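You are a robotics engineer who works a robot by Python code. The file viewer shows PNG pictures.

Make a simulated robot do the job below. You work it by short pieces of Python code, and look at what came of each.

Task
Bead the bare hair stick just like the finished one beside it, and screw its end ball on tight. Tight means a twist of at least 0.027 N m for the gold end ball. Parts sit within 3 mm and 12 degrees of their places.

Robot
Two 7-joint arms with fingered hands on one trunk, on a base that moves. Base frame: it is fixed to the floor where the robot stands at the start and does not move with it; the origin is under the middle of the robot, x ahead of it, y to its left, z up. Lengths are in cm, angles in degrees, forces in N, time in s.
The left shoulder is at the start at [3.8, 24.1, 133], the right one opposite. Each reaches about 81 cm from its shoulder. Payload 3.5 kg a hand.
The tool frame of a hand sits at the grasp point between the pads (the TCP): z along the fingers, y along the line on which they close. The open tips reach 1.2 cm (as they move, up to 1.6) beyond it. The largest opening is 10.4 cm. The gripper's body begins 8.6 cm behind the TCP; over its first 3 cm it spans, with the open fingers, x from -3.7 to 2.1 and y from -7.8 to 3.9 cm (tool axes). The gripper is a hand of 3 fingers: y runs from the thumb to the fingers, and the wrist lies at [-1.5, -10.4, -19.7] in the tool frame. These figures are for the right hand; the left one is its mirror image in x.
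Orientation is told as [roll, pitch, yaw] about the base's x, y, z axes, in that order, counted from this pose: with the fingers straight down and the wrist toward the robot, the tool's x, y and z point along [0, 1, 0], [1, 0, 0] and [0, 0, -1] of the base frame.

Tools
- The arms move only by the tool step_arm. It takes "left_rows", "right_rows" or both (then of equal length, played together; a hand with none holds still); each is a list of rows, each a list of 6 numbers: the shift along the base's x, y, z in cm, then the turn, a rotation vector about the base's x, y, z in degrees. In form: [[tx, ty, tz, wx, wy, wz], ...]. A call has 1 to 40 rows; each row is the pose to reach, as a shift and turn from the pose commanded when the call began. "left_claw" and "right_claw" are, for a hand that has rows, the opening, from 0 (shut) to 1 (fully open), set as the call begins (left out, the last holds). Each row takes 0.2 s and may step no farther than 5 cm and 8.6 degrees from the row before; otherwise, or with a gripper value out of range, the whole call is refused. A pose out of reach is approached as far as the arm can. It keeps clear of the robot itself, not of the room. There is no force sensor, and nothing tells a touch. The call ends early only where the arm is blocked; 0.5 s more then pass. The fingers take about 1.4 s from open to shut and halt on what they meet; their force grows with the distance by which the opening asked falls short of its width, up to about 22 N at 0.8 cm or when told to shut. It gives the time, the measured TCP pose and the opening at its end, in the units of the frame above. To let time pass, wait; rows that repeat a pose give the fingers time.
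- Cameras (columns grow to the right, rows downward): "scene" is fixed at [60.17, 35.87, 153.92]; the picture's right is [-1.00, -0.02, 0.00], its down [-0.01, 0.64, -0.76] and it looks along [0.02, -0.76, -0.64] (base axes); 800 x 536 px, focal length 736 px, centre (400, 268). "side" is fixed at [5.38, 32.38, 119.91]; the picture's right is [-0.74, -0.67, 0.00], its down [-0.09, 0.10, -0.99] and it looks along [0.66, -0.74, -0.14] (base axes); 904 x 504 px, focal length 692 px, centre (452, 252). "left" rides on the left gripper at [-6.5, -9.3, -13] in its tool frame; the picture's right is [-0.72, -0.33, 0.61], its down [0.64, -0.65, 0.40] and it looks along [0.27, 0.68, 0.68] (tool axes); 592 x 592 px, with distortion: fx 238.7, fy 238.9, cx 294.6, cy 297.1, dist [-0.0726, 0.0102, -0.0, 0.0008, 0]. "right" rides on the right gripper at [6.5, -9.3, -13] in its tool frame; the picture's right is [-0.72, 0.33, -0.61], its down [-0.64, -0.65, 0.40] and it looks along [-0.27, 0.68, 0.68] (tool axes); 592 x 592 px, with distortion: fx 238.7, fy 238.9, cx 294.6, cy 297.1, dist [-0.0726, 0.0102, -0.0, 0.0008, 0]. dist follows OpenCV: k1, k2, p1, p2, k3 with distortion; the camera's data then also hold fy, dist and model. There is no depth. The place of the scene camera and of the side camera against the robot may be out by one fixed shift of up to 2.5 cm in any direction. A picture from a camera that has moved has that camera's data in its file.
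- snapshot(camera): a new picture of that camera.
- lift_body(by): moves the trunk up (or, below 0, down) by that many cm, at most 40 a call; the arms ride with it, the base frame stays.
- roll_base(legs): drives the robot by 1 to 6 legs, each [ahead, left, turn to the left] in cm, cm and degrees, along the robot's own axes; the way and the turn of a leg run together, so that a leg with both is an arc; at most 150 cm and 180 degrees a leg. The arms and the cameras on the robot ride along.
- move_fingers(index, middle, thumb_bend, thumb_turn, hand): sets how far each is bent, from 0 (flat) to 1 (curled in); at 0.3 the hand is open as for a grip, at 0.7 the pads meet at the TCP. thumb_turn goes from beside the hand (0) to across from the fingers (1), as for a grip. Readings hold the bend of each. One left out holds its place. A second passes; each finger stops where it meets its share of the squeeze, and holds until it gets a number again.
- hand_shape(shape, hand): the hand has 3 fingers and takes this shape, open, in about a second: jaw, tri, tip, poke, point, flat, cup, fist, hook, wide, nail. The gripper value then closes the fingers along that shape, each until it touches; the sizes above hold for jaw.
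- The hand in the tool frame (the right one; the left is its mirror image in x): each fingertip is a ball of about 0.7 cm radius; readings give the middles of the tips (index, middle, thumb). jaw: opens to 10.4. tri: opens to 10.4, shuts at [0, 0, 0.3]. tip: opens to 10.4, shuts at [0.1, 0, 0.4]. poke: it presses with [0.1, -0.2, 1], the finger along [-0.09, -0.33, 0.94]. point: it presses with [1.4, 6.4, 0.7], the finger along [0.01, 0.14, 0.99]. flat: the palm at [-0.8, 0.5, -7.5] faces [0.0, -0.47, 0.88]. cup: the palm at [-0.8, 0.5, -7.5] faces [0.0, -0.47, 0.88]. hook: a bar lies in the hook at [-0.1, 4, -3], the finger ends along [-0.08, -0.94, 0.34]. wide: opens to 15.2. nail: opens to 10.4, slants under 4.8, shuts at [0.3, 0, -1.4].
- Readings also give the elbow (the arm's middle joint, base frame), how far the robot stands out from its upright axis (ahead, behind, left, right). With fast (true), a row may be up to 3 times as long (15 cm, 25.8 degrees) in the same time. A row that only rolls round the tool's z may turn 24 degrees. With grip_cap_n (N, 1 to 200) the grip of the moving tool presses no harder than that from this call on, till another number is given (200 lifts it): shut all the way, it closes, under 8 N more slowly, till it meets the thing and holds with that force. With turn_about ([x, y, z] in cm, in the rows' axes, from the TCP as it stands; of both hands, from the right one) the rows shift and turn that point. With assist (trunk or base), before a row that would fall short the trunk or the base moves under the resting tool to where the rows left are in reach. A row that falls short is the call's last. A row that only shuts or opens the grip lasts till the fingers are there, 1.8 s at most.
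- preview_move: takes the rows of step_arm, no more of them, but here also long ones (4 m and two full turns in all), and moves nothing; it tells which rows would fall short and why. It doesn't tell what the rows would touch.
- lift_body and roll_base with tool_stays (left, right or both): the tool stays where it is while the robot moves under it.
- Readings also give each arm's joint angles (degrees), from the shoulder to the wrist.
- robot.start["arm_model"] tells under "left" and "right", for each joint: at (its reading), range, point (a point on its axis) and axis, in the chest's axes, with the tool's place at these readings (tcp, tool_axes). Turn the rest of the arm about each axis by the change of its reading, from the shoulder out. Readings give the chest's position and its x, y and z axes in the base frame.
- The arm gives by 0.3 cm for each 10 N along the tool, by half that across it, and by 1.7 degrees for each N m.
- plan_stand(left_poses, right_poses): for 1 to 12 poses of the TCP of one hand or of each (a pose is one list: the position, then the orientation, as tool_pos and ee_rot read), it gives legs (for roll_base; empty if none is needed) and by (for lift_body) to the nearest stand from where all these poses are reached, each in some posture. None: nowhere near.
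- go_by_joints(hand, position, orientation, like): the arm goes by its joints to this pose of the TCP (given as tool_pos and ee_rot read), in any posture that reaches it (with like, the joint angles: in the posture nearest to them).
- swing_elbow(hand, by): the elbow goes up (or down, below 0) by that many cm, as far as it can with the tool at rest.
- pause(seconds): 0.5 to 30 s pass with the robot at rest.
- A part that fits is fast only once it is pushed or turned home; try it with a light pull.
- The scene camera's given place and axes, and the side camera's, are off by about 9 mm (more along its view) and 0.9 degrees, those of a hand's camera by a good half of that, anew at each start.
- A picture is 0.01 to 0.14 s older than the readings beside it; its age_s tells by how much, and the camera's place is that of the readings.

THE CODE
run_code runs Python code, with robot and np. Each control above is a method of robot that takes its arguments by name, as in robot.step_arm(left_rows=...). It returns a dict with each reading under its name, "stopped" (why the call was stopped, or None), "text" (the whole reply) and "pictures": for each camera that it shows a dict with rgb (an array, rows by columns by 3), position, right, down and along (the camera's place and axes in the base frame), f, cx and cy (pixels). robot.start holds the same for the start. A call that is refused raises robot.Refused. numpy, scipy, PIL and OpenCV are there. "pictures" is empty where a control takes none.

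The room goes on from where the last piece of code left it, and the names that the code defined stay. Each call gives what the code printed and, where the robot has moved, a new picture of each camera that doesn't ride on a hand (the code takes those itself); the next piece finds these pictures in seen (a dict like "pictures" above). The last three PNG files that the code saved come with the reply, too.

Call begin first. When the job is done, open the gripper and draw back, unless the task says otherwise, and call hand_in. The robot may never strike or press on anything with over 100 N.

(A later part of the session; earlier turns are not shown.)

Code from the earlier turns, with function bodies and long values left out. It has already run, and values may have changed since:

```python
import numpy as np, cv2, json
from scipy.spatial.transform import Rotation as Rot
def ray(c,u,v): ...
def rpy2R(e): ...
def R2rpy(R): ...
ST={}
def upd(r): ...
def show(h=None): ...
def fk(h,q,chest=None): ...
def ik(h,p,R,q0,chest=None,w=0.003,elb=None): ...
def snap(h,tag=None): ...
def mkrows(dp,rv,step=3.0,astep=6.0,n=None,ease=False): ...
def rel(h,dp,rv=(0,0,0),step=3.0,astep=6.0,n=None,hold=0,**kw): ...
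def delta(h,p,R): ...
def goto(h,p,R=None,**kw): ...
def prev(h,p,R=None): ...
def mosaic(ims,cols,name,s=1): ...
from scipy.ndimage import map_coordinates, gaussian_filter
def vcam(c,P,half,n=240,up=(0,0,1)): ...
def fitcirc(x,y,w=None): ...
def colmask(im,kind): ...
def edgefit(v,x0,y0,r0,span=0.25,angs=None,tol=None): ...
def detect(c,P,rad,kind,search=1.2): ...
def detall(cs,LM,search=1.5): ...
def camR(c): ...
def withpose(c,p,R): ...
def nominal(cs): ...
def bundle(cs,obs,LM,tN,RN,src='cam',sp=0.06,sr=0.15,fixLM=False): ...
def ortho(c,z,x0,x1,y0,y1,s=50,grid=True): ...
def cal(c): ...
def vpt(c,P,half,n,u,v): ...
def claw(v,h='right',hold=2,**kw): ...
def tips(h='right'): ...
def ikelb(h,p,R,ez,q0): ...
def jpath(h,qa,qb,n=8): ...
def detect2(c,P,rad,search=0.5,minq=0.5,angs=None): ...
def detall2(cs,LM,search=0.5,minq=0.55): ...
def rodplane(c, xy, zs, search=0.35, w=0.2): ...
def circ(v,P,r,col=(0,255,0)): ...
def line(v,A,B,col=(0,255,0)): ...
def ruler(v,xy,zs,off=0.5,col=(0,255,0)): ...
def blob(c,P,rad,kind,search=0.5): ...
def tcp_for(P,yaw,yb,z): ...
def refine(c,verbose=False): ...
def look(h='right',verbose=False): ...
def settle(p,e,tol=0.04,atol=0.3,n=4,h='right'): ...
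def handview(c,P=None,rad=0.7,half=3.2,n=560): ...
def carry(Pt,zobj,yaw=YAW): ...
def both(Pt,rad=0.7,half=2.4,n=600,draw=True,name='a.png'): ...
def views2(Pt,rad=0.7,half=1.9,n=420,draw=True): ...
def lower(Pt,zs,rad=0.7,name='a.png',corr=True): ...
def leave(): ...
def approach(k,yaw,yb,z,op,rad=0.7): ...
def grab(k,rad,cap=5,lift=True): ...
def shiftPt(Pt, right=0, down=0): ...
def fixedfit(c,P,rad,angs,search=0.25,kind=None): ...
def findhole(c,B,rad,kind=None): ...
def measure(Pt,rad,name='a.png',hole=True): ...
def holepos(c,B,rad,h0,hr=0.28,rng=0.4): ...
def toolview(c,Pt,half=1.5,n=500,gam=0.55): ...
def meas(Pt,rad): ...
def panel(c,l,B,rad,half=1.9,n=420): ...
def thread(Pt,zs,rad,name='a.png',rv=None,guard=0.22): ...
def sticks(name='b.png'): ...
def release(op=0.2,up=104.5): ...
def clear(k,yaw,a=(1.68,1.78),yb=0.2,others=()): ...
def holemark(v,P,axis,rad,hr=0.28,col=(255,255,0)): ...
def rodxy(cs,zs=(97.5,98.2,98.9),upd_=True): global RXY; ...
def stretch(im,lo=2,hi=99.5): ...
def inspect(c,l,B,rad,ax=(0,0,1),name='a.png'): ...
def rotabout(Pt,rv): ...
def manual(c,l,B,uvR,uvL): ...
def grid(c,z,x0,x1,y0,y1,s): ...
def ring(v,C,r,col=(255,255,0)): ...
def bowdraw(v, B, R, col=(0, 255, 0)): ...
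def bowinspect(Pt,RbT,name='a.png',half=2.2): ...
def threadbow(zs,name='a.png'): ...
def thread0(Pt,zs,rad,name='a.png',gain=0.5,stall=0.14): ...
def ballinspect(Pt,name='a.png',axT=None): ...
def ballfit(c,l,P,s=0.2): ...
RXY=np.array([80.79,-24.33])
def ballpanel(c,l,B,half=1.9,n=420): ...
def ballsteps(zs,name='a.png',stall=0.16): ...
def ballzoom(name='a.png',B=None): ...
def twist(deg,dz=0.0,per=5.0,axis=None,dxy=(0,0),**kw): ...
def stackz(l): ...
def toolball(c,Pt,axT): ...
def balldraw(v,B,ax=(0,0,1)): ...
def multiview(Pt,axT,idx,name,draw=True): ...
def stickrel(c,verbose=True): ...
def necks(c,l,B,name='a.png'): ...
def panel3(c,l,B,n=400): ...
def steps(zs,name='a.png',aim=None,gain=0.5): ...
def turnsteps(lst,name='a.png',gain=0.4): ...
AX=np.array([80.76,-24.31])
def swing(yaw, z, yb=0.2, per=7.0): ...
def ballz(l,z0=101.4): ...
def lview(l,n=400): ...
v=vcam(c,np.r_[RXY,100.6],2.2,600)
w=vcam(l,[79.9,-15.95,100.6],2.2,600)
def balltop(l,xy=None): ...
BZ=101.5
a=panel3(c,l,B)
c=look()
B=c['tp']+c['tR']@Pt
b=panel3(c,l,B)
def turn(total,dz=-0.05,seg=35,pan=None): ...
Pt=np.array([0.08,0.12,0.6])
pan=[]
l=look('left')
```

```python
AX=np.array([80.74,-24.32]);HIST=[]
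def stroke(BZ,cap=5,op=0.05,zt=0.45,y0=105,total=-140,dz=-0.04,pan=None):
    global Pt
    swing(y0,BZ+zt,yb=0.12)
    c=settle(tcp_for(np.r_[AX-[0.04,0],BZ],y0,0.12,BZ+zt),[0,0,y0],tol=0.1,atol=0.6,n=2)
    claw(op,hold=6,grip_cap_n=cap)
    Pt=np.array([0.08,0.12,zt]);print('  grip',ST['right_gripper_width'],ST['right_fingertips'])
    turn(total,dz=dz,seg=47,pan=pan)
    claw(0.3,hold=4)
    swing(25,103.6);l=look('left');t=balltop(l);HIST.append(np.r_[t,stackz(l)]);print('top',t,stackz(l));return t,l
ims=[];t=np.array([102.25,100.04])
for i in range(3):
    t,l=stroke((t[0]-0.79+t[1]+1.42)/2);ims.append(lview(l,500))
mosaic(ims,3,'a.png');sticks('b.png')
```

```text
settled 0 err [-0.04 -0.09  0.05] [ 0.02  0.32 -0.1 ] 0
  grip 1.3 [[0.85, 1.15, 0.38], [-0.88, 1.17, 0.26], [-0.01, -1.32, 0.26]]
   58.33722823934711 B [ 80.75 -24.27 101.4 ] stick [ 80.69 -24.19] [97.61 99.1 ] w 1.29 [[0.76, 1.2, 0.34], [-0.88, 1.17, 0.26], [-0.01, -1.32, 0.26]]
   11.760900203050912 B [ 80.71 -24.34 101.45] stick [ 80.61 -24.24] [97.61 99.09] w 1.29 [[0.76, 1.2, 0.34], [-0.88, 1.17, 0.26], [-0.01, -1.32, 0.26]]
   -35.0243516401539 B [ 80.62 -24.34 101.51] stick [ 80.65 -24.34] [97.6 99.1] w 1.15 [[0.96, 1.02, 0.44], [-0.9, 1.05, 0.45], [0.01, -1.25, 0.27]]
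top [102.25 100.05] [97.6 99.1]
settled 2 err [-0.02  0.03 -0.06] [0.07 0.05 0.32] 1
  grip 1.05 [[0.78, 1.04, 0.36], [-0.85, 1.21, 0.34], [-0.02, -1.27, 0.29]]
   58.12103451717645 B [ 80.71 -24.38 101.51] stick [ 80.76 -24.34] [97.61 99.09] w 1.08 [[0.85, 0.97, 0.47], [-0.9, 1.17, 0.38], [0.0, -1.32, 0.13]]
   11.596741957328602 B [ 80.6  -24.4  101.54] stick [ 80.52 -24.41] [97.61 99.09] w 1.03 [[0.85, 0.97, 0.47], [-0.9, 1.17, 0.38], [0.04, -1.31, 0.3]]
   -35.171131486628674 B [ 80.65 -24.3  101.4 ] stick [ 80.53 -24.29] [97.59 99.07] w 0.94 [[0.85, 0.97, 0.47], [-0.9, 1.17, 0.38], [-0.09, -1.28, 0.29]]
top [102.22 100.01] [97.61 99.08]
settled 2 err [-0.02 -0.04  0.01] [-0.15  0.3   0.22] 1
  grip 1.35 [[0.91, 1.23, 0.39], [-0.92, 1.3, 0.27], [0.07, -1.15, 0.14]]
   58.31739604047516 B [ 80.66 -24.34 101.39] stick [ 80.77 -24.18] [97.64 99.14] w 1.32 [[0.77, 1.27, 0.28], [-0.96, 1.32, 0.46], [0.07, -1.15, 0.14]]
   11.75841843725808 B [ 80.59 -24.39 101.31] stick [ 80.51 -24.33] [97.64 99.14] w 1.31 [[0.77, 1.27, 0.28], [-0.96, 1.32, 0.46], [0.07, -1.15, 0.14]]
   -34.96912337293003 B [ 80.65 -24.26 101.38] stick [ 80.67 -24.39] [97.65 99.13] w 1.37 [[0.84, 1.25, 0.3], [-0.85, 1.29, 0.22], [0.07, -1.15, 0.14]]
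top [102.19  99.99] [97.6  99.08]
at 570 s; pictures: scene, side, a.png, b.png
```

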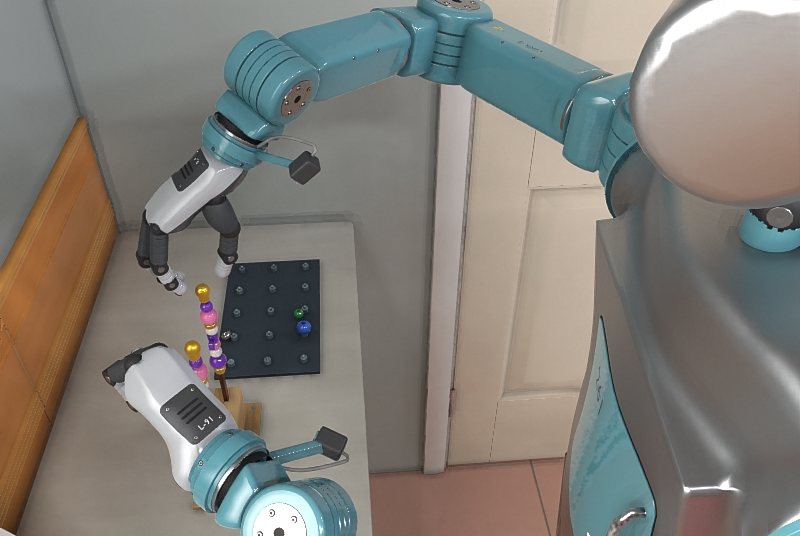

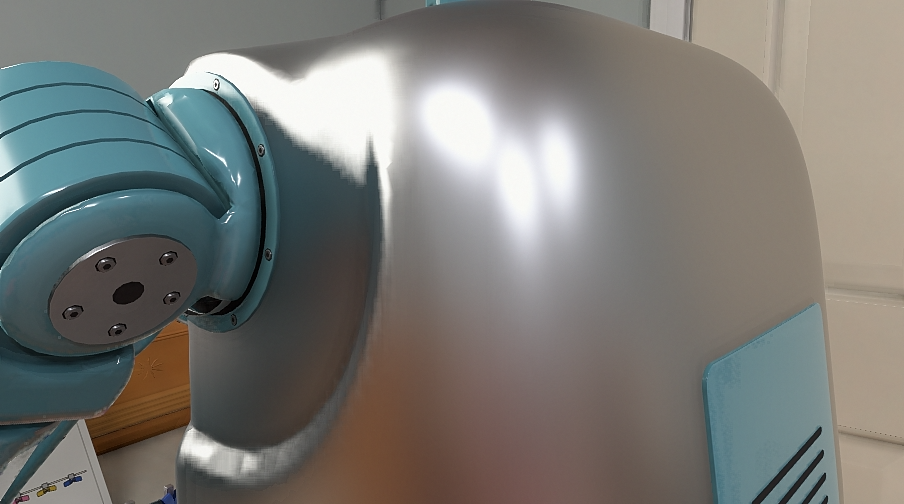

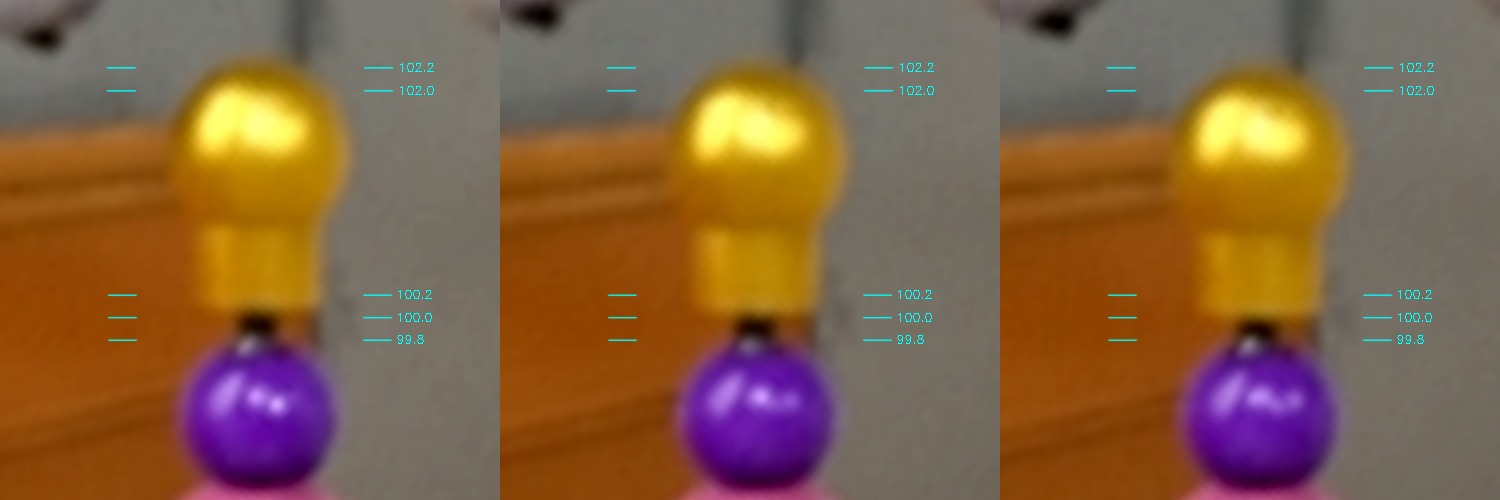

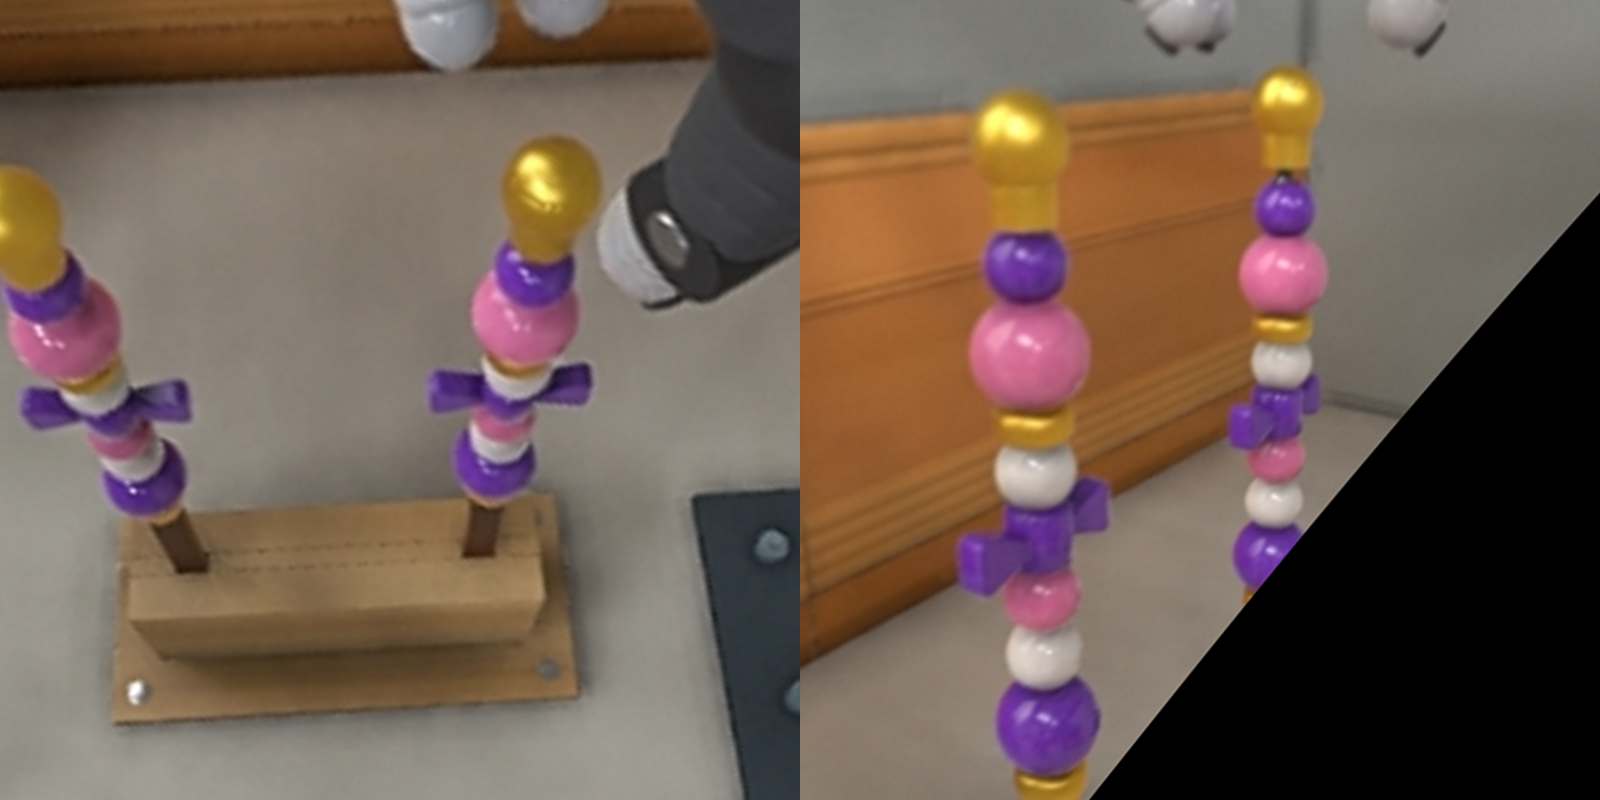

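```python
ims=[]
for i in range(4):
    t,l=stroke((t[0]-0.79+t[1]+1.42)/2,zt=0.5);ims.append(lview(l,440))
mosaic(ims,4,'a.png');sticks('b.png');print(np.array(HIST))
```

```text
settled 0 err [0.02 0.04 0.08] [ 0.19  0.05 -0.  ] 0
  grip 1.23 [[0.88, 1.16, 0.35], [-0.9, 1.15, 0.4], [-0.05, -1.37, 0.21]]
   58.0327113248107 B [ 80.74 -24.28 101.24] stick [ 80.69 -24.17] [97.59 99.09] w 1.16 [[0.88, 1.16, 0.35], [-0.99, 1.14, 0.51], [0.0, -1.21, 0.23]]
   11.487061629666098 B [ 80.68 -24.33 101.15] stick [ 80.52 -24.16] [97.61 99.09] w 1.12 [[0.88, 1.16, 0.35], [-0.82, 1.08, 0.28], [0.03, -1.23, 0.2]]
   -35.38177778371191 B [ 80.61 -24.28 101.33] stick [ 80.67 -24.31] [97.59 99.08] w 0.86 [[0.88, 1.16, 0.35], [-0.93, 1.18, 0.4], [-0.01, -1.26, 0.25]]
top [102.16  99.98] [97.61 99.1 ]
settled 0 err [-0.09 -0.02 -0.07] [-0.    0.05  0.04] 1
  grip 1.01 [[0.87, 0.99, 0.46], [-0.91, 1.21, 0.27], [0.03, -1.26, 0.33]]
   58.168907136844766 B [ 80.81 -24.37 101.35] stick [ 80.78 -24.31] [97.6 99.1] w 1.01 [[0.87, 0.99, 0.46], [-0.79, 1.16, 0.28], [0.03, -1.26, 0.33]]
   11.57418387632611 B [ 80.65 -24.32 101.35] stick [ 80.5  -24.27] [97.61 99.11] w 1.01 [[0.87, 0.99, 0.46], [-0.79, 1.16, 0.28], [0.03, -1.26, 0.33]]
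   -34.99645855497024 B [ 80.7  -24.37 101.28] stick [ 80.62 -24.35] [97.6 99.1] w 1.01 [[0.87, 0.99, 0.46], [-0.75, 1.24, 0.41], [0.03, -1.26, 0.33]]
top [102.14  99.96] [97.63 99.12]
settled 2 err [-0.01  0.08  0.1 ] [-0.11 -0.17  0.14] 1
  grip 1.32 [[0.83, 1.19, 0.32], [-0.87, 1.28, 0.41], [0.02, -1.18, 0.2]]
   58.544055809234074 B [ 80.59 -24.37 101.25] stick [ 80.62 -24.27] [97.59 99.09] w 1.32 [[0.83, 1.19, 0.32], [-0.87, 1.28, 0.41], [0.02, -1.18, 0.2]]
   11.88118161887246 B [ 80.66 -24.32 101.27] stick [ 80.69 -24.3 ] [97.63 99.12] w 1.12 [[0.84, 1.16, 0.43], [-0.97, 1.28, 0.39], [-0.08, -1.12, 0.27]]
   -34.86896711731188 B [ 80.63 -24.35 101.25] stick [ 80.64 -24.37] [97.61 99.1 ] w 1.11 [[0.84, 1.16, 0.43], [-0.97, 1.28, 0.39], [-0.08, -1.12, 0.27]]
top [102.14  99.94] [97.64 99.12]
settled 0 err [-0.06 -0.03  0.02] [-0.07  0.03  0.02] 1
  grip 0.8 [[0.89, 0.89, 0.38], [-0.98, 0.98, 0.38], [0.01, -1.48, 0.33]]
   58.34096652333143 B [ 80.77 -24.29 101.29] stick [ 80.7  -24.33] [97.61 99.11] w 0.88 [[0.74, 0.91, 0.38], [-0.98, 0.98, 0.38], [0.01, -1.48, 0.33]]
   11.69949877857778 B [ 80.67 -24.34 101.24] stick [ 80.47 -24.31] [97.61 99.12] w 0.88 [[0.74, 0.91, 0.38], [-0.98, 0.98, 0.38], [0.01, -1.48, 0.33]]
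   -34.98763554302704 B [ 80.63 -24.27 101.39] stick [ 80.52 -24.26] [97.58 99.06] w 0.89 [[0.74, 0.91, 0.38], [-0.98, 0.98, 0.38], [0.01, -1.48, 0.33]]
top [102.09  99.88] [97.59 99.09]
[[102.25 100.05  97.6   99.1 ]
 [102.22 100.01  97.61  99.08]
 [102.19  99.99  97.6   99.08]
 [102.16  99.98  97.61  99.1 ]
 [102.14  99.96  97.63  99.12]
 [102.14  99.94  97.64  99.12]
 [102.09  99.88  97.59  99.09]]
at 637 s; pictures: scene, side, a.png, b.png
```

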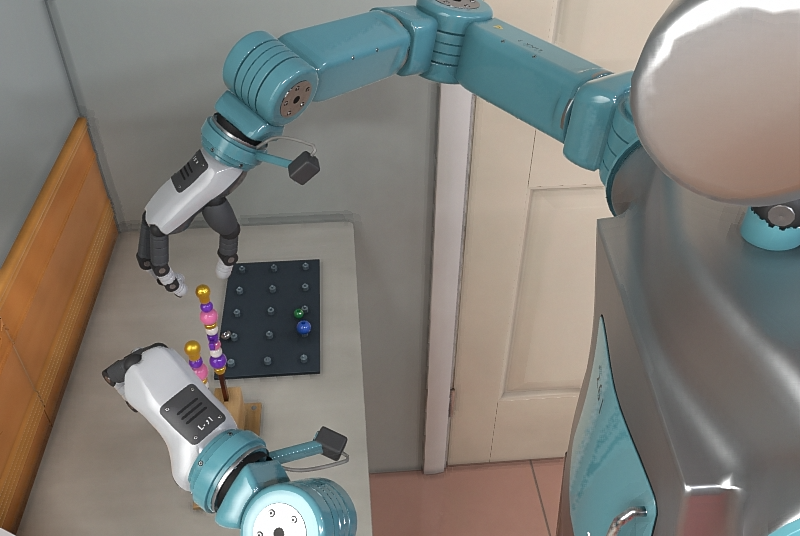

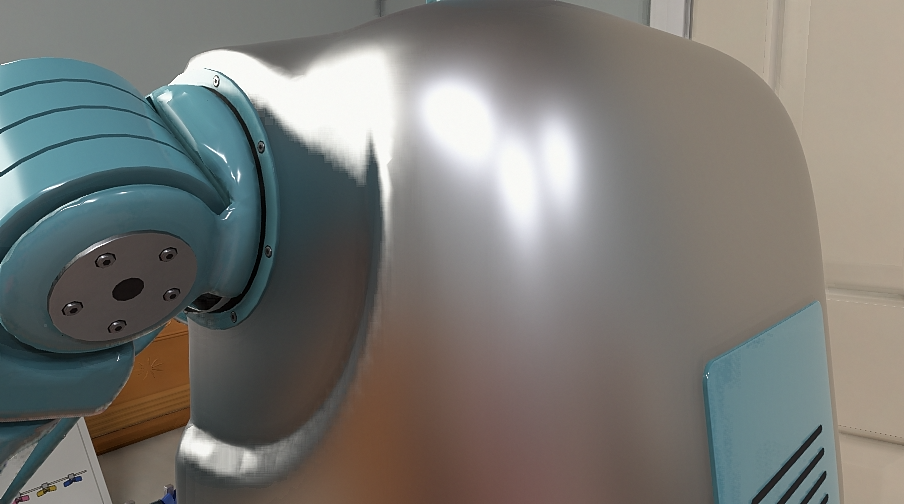

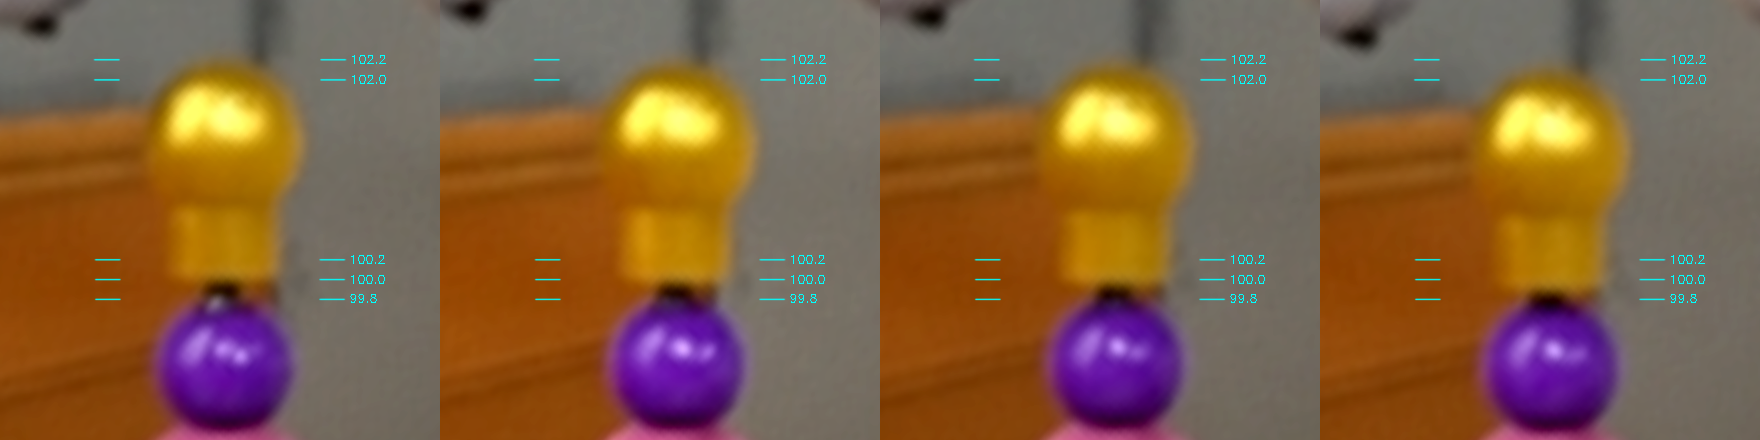

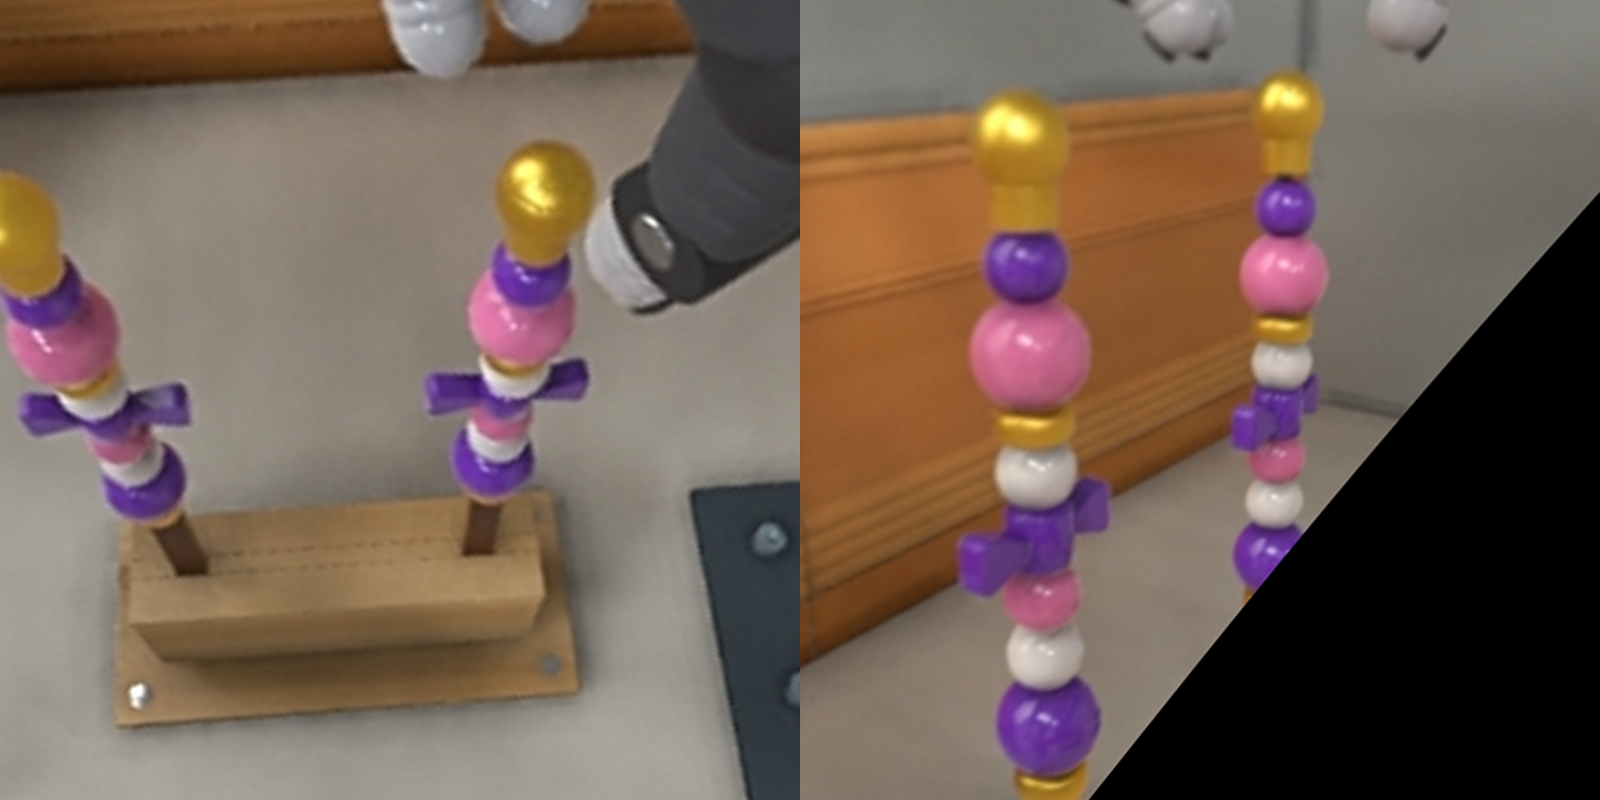

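```python
ims=[];pan=[]
for i in range(2):
    t,l=stroke((t[0]-0.79+t[1]+1.42)/2,zt=0.5,pan=pan,dz=-0.02);ims.append(lview(l,600))
mosaic([p[0] for p in pan]+[p[1] for p in pan],6,'c.png',s=0.7)
mosaic(ims,2,'a.png');sticks('b.png');print(np.array(HIST))
```

```text
settled 2 err [ 0.06 -0.12 -0.13] [ 0.08 -0.29  0.2 ] 0
  grip 0.93 [[0.9, 0.98, 0.4], [-0.78, 1.18, 0.42], [-0.01, -1.26, 0.31]]
   58.4623433751564 B [ 80.82 -24.41 101.3 ] stick [ 80.8  -24.38] [97.64 99.15] w 1.03 [[0.9, 0.98, 0.4], [-0.96, 1.17, 0.35], [0.03, -1.33, 0.18]]
   11.774810079024958 B [ 80.65 -24.38 101.28] stick [ 80.51 -24.38] [97.61 99.11] w 1.03 [[0.9, 0.98, 0.4], [-0.96, 1.17, 0.35], [0.03, -1.33, 0.18]]
   -35.00500775356787 B [ 80.68 -24.23 101.32] stick [ 80.58 -24.25] [97.59 99.08] w 0.92 [[0.9, 0.98, 0.4], [-0.96, 1.17, 0.35], [0.09, -1.32, 0.27]]
top [102.06  99.83] [97.58 99.07]
settled 0 err [-0.05 -0.01 -0.01] [ 0.3  -0.16 -0.26] 1
  grip 1.29 [[0.74, 1.22, 0.42], [-0.93, 1.22, 0.46], [-0.02, -1.06, 0.23]]
   58.391141437321956 B [ 80.76 -24.23 101.24] stick [ 80.76 -24.14] [97.58 99.07] w 1.28 [[0.74, 1.22, 0.42], [-0.93, 1.22, 0.46], [-0.02, -1.06, 0.23]]
   11.770337473454243 B [ 80.67 -24.36 101.18] stick [ 80.56 -24.25] [97.59 99.1 ] w 1.21 [[0.88, 1.2, 0.34], [-0.8, 1.26, 0.34], [-0.02, -1.06, 0.23]]
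   -34.60360733792509 B [ 80.7  -24.27 101.18] stick [ 80.71 -24.32] [97.61 99.08] w 1.14 [[0.96, 1.11, 0.28], [-0.94, 1.28, 0.39], [-0.2, -1.2, 0.2]]
top [102.05  99.84] [97.63 99.1 ]
[[102.25 100.05  97.6   99.1 ]
 [102.22 100.01  97.61  99.08]
 [102.19  99.99  97.6   99.08]
 [102.16  99.98  97.61  99.1 ]
 [102.14  99.96  97.63  99.12]
 [102.14  99.94  97.64  99.12]
 [102.09  99.88  97.59  99.09]
 [102.06  99.83  97.58  99.07]
 [102.05  99.84  97.63  99.1 ]]
at 670 s; pictures: scene, side, c.png, a.png, b.png
```

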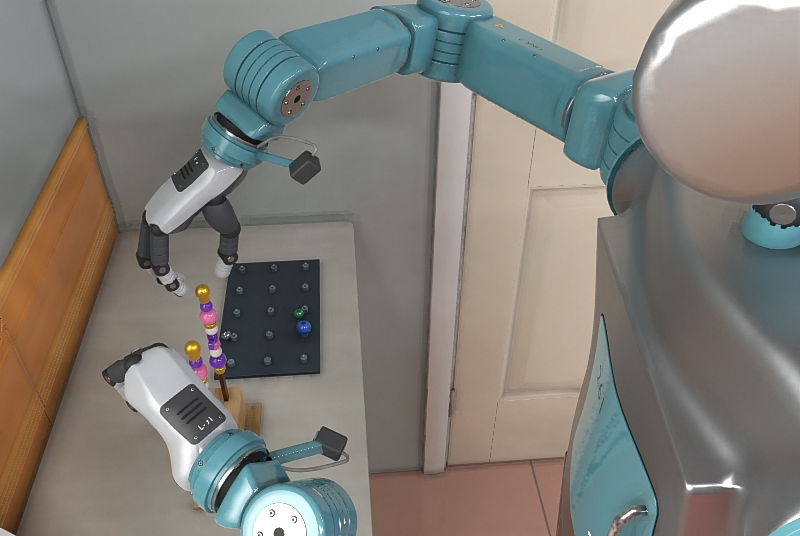

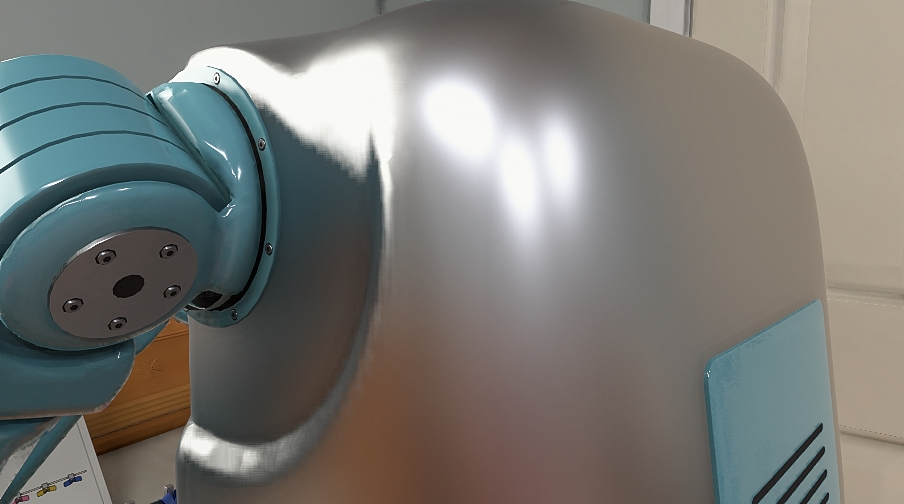

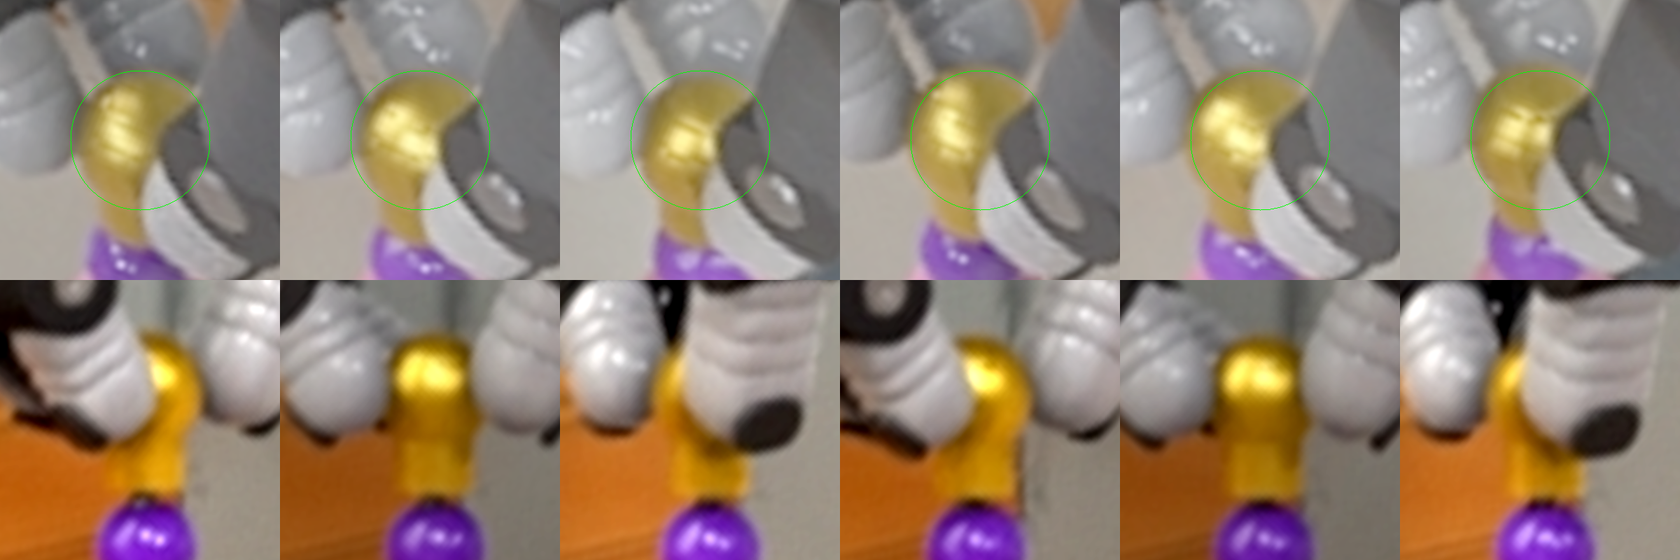

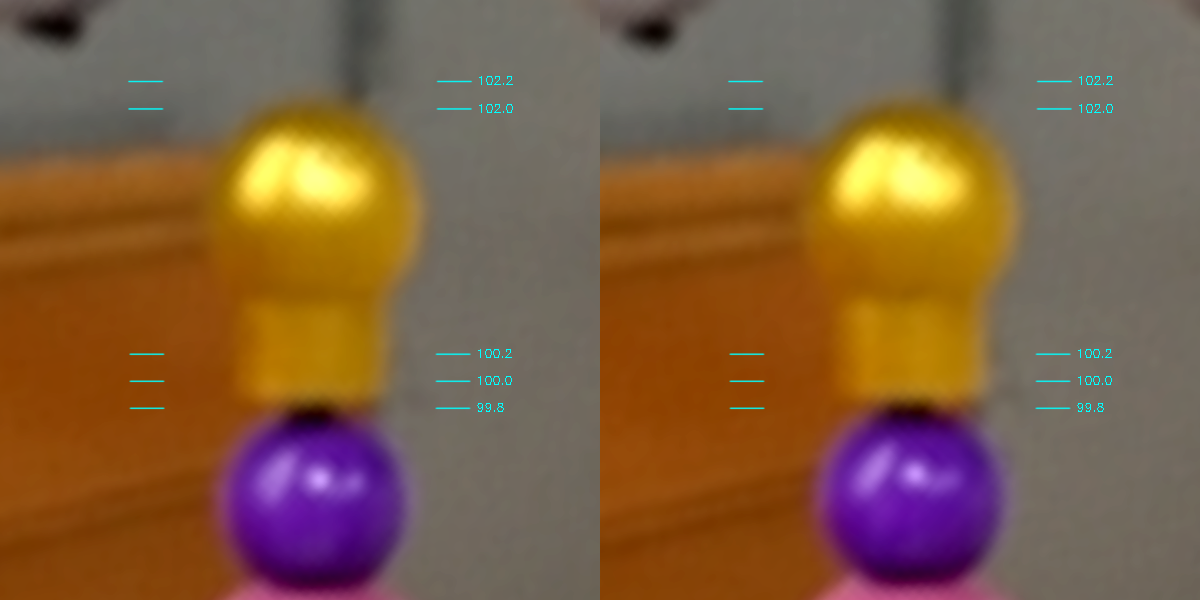

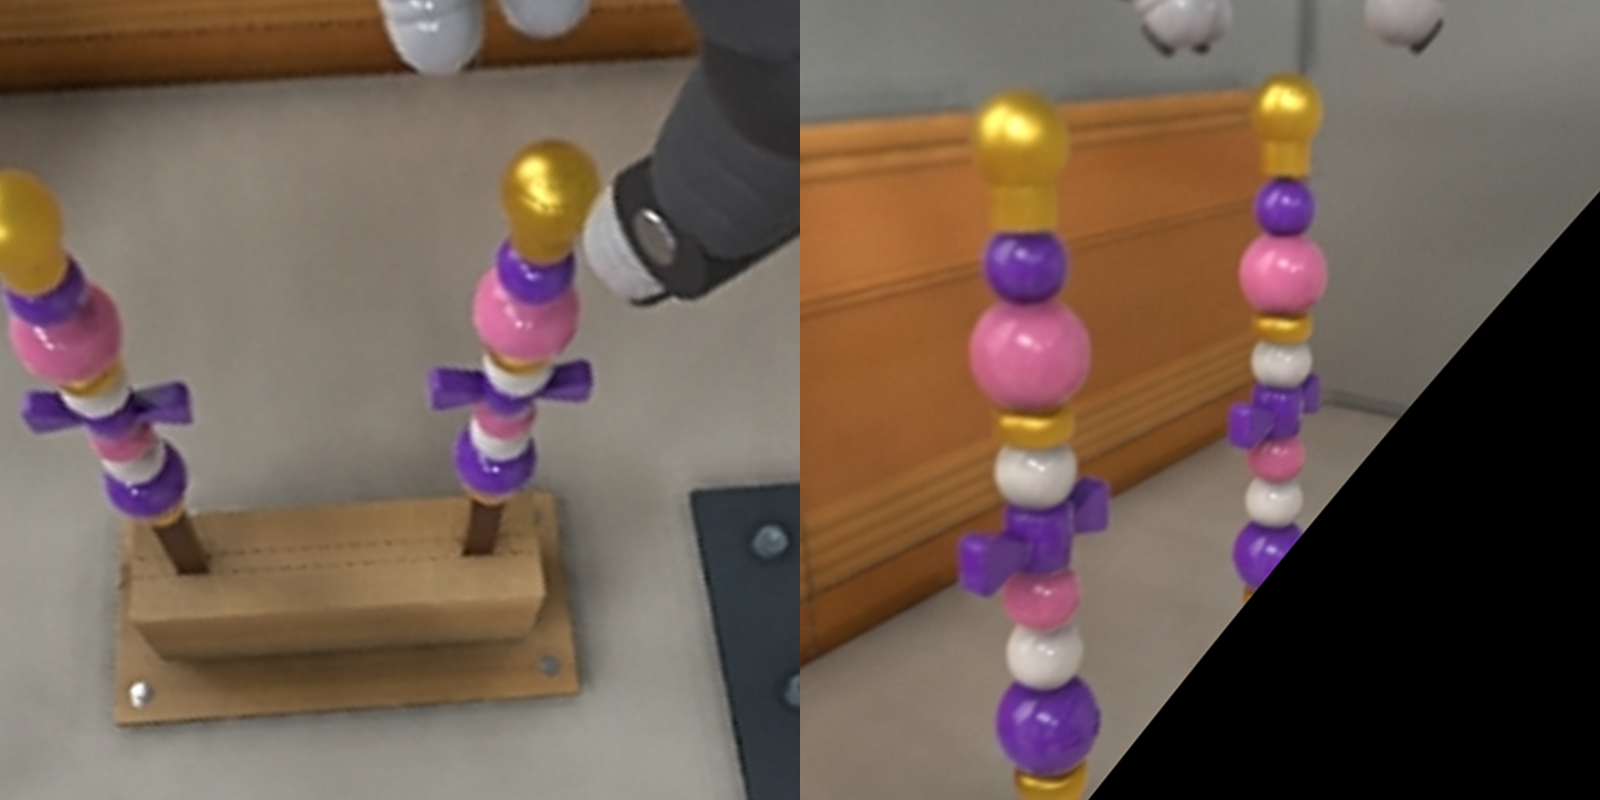

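```python
L0=look('left')
def avgleft(n=6):
    return np.mean([robot.snapshot(camera='left')['pictures']['left']['rgb'].astype(np.float32) for _ in range(n)],0)
def fine(rgb):
    k=dict(L0);k['rgb']=rgb.astype(np.float32);out=[]
    for xy in(RXY,np.array([79.9,-15.95])):
        v=vcam(k,np.r_[xy,100.0],4.0,800);im=v['rgb']
        s=gaussian_filter((im[...,0]-im[...,2])/(im.sum(-1)+30),2.0)
        g=gaussian_filter(im[...,1],2.0)
        rr=gaussian_filter(im[...,1]-im[...,2],2.0)[360:400].mean(0);m=rr>0.5*(rr.max()+np.median(rr[310:330]));uc=int(np.where(m[300:500])[0].mean())+300
        p=s[:,uc-20:uc+21].mean(1);lo=p[150:170].mean();hi=p[215:230].mean();th=(lo+hi)/2;i=np.argmax(p[160:]>th)+160;top=i-1+(th-p[i-1])/(p[i]-p[i-1])
        q=g[:,uc-25:uc+26].mean(1);hi=q[385:400].mean();lo=q[430:440].mean();th=(lo+hi)/2;i=np.argmax(q[395:]<th)+395;nb=i-1+(th-q[i-1])/(q[i]-q[i-1])
        out+= [100+(399.5-top)/100,100+(399.5-nb)/100]
    return np.round(out,3)
np.set_printoptions(precision=3)
F=[fine(avgleft())];print(F[-1],fine(avgleft()))
ims=[];pan=[]
for i in range(2):
    t,l=stroke(101.26,zt=0.45,pan=pan,dz=-0.01);ims.append(lview(l,600));F.append(fine(avgleft()));print(F[-1])
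mosaic([p[0] for p in pan]+[p[1] for p in pan],6,'c.png',s=0.7)
mosaic(ims,2,'a.png');sticks('b.png');print(np.array(F))
```

```text
[102.029  99.834 102.054  99.847] [102.028  99.833 102.054  99.848]
settled 2 err [-0.089 -0.186 -0.21 ] [0.29  0.077 0.2  ] 0
  grip 0.8 [[0.87, 1.1, 0.38], [-0.94, 0.99, 0.37], [-0.05, -1.31, 0.25]]
   58.26502317416753 B [ 80.851 -24.327 101.504] stick [ 80.803 -24.324] [97.603 99.102] w 0.78 [[0.93, 0.86, 0.39], [-0.91, 1.0, 0.46], [-0.03, -1.3, 0.3]]
   11.1953912050505 B [ 80.794 -24.341 101.462] stick [ 80.711 -24.44 ] [97.627 99.121] w 0.69 [[0.82, 0.94, 0.43], [-0.88, 1.04, 0.31], [-0.06, -1.25, 0.27]]
   -35.092797897696286 B [ 80.59  -24.305 101.65 ] stick [ 80.537 -24.442] [97.603 99.084] w 0.69 [[0.82, 0.94, 0.43], [-0.88, 1.04, 0.31], [-0.06, -1.25, 0.27]]
top [102.044  99.819] [97.627 99.112]
[102.024  99.834 102.059  99.852]
settled 1 err [0.041 0.014 0.   ] [ 0.052 -0.193 -0.   ] 0
  grip 0.95 [[0.96, 1.11, 0.42], [-0.78, 1.1, 0.22], [-0.01, -1.3, 0.28]]
   58.100282710994826 B [ 80.819 -24.299 101.385] stick [ 80.795 -24.341] [97.64  99.131] w 1.0 [[0.9, 0.88, 0.45], [-0.93, 0.97, 0.27], [-0.01, -1.3, 0.28]]
   11.58797334912929 B [ 80.739 -24.333 101.381] stick [ 80.71  -24.478] [97.64 99.14] w 0.91 [[0.85, 0.83, 0.44], [-0.97, 1.18, 0.45], [-0.01, -1.18, 0.25]]
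   -35.157488741832786 B [ 80.671 -24.266 101.427] stick [ 80.571 -24.395] [97.627 99.102] w 0.74 [[0.85, 0.83, 0.44], [-0.83, 1.19, 0.27], [-0.01, -1.18, 0.25]]
top [102.049  99.829] [97.627 99.121]
[101.995  99.807 102.028  99.824]
[[102.029  99.834 102.054  99.847]
 [102.024  99.834 102.059  99.852]
 [101.995  99.807 102.028  99.824]]
at 705 s; pictures: scene, side, c.png, a.png, b.png
```

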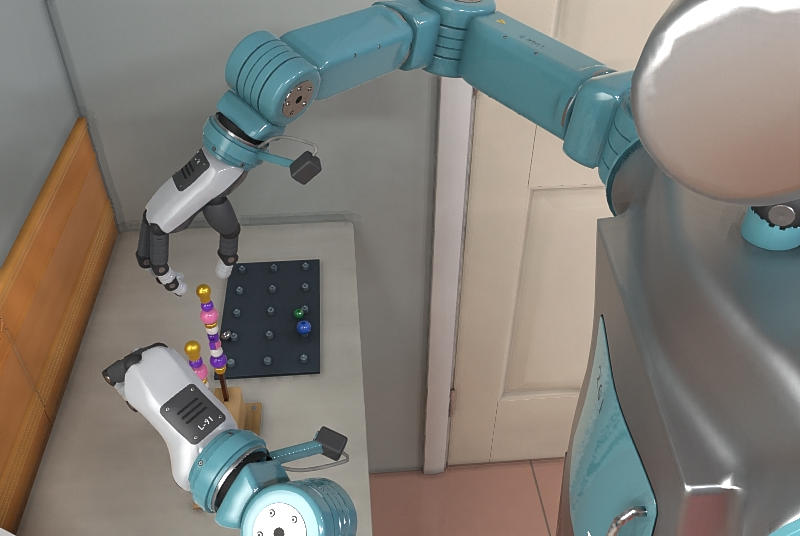

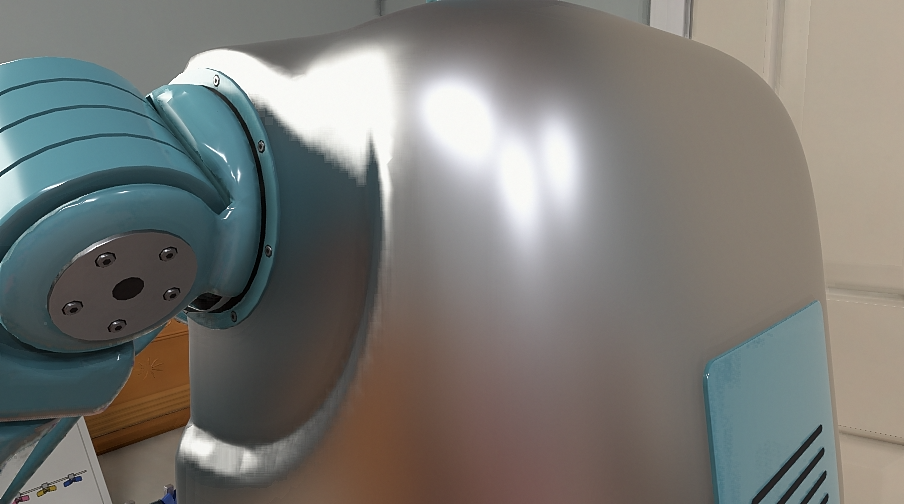

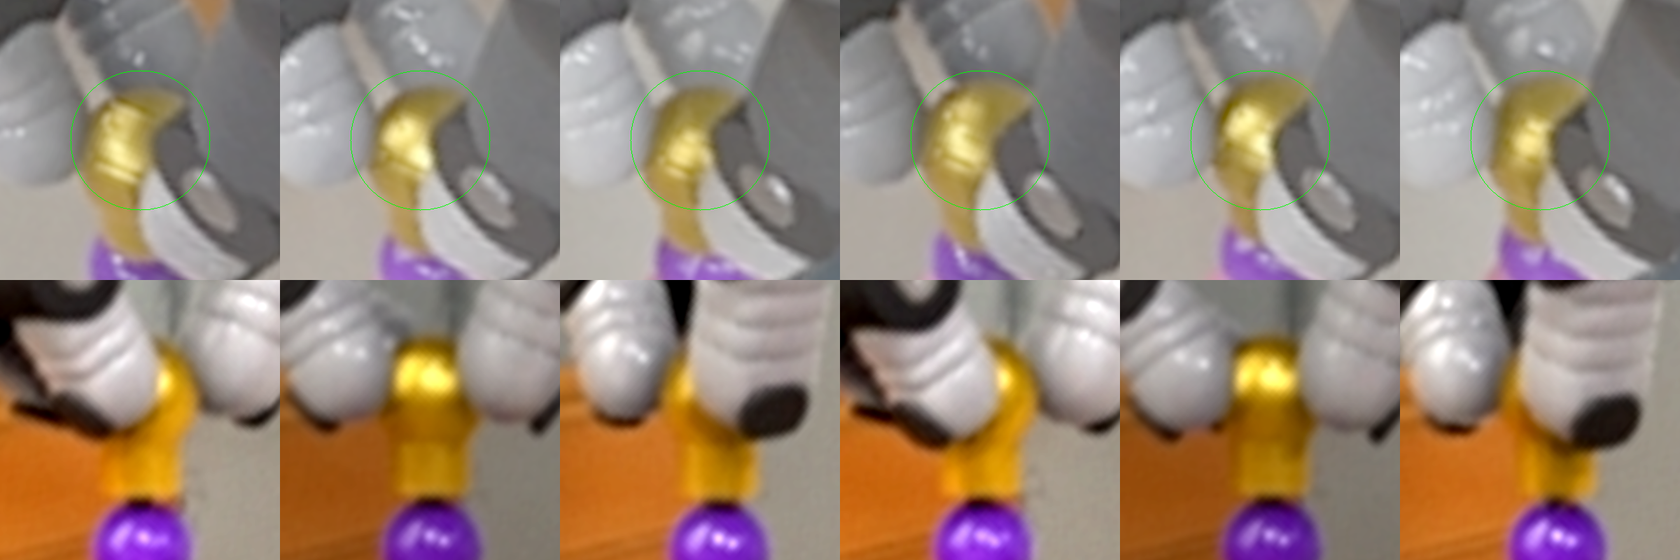

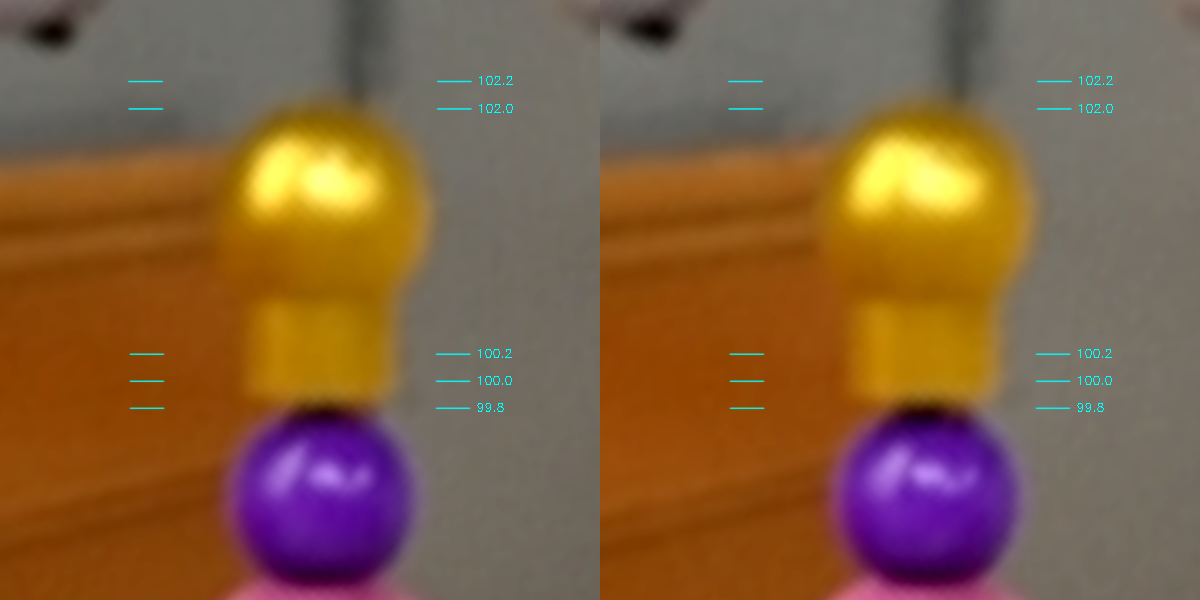

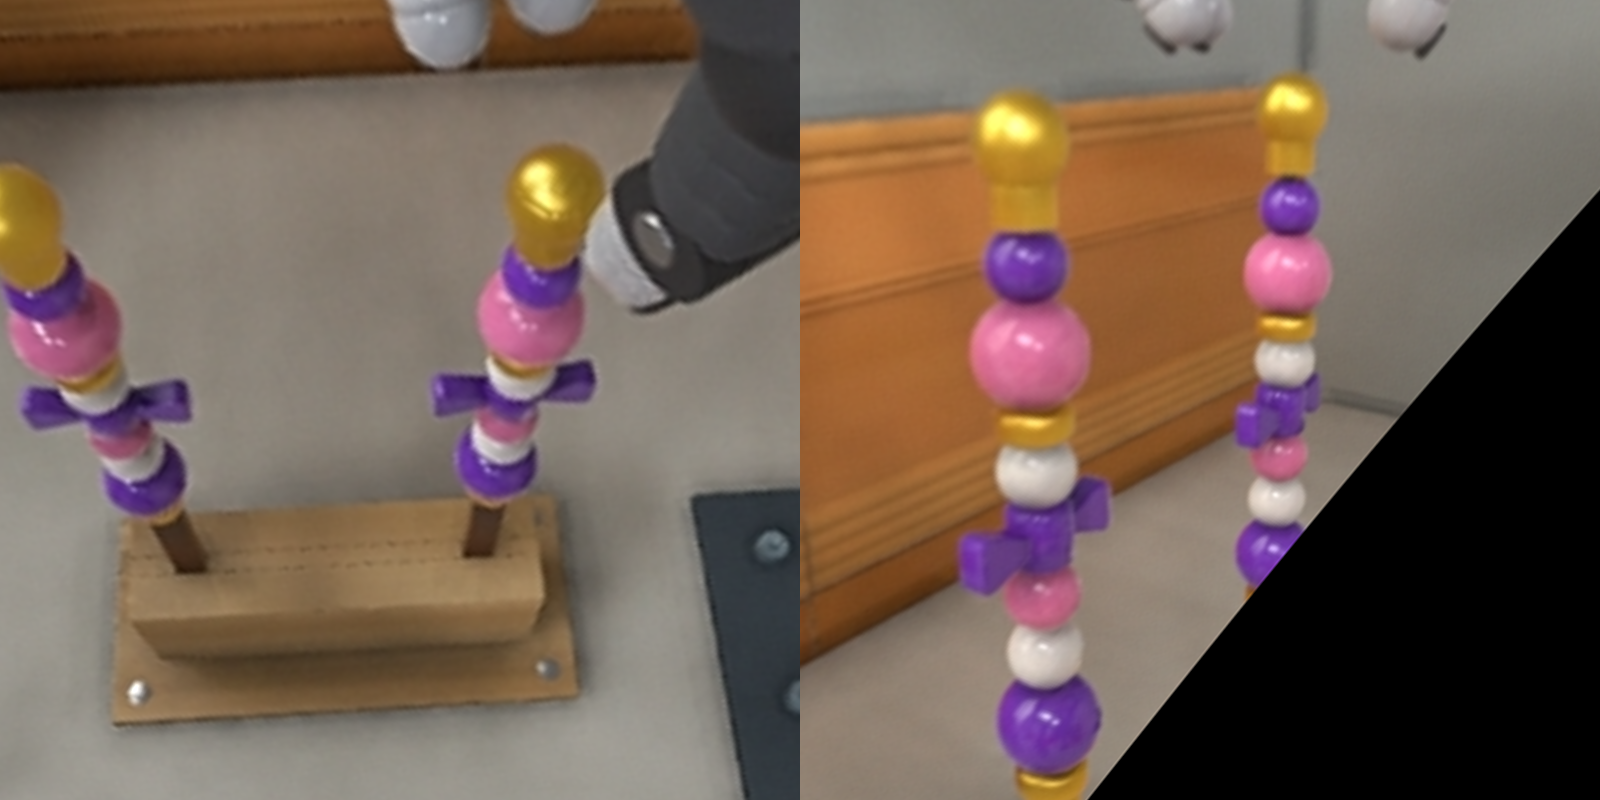

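```python
AX=np.array([80.72,-24.33]);BZ=101.24;zt=0.33
swing(65,BZ+zt,yb=0.12)
c=settle(tcp_for(np.r_[AX,BZ],65,0.12,BZ+zt),[0,0,65],tol=0.06,atol=0.5,n=3)
Pt=np.array([0.03,0.12,zt]);pan=[]
claw(0.04,hold=7,grip_cap_n=8)
c=look();l=look('left');B=c['tp']+c['tR']@Pt;pan.append(panel3(c,l,B));print('grip',B,stackz(l),ST['right_gripper_width'],ST['right_fingertips'])
turn(-75,dz=-0.01,seg=25,pan=pan)
claw(0.3,hold=5)
swing(25,103.6);F.append(fine(avgleft()));F_=np.array(F);print(F_[:,:2]-F_[:,2:]);l=look('left');print(stackz(l))
mosaic([p[0] for p in pan]+[p[1] for p in pan],4,'a.png');sticks('b.png')
```

```text
settled 3 err [-0.107  0.005 -0.001] [ 0.348 -0.502  0.179] 4
grip [ 80.783 -24.309 101.238] [97.713 99.206] 1.2 [[0.83, 1.17, 0.43], [-0.89, 1.19, 0.26], [-0.02, -1.14, 0.15]]
   39.857257617508544 B [ 80.774 -24.338 101.188] stick [ 80.834 -24.17 ] [97.701 99.187] w 1.06 [[0.92, 1.23, 0.39], [-0.95, 1.19, 0.44], [-0.03, -1.03, 0.18]]
   14.661947342423602 B [ 80.639 -24.402 101.183] stick [ 80.772 -24.336] [97.725 99.215] w 0.99 [[0.92, 1.23, 0.39], [-0.9, 1.23, 0.33], [0.0, -1.08, 0.31]]
   -9.970425664498258 B [ 80.634 -24.32  101.18 ] stick [ 80.773 -24.449] [97.787 99.262] w 0.98 [[0.83, 1.1, 0.3], [-0.89, 1.23, 0.42], [0.0, -1.08, 0.31]]
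[[-0.025 -0.013]
 [-0.035 -0.018]
 [-0.033 -0.017]
 [-0.034 -0.025]]
[97.615 99.093]
at 718 s; pictures: scene, side, a.png, b.png
```

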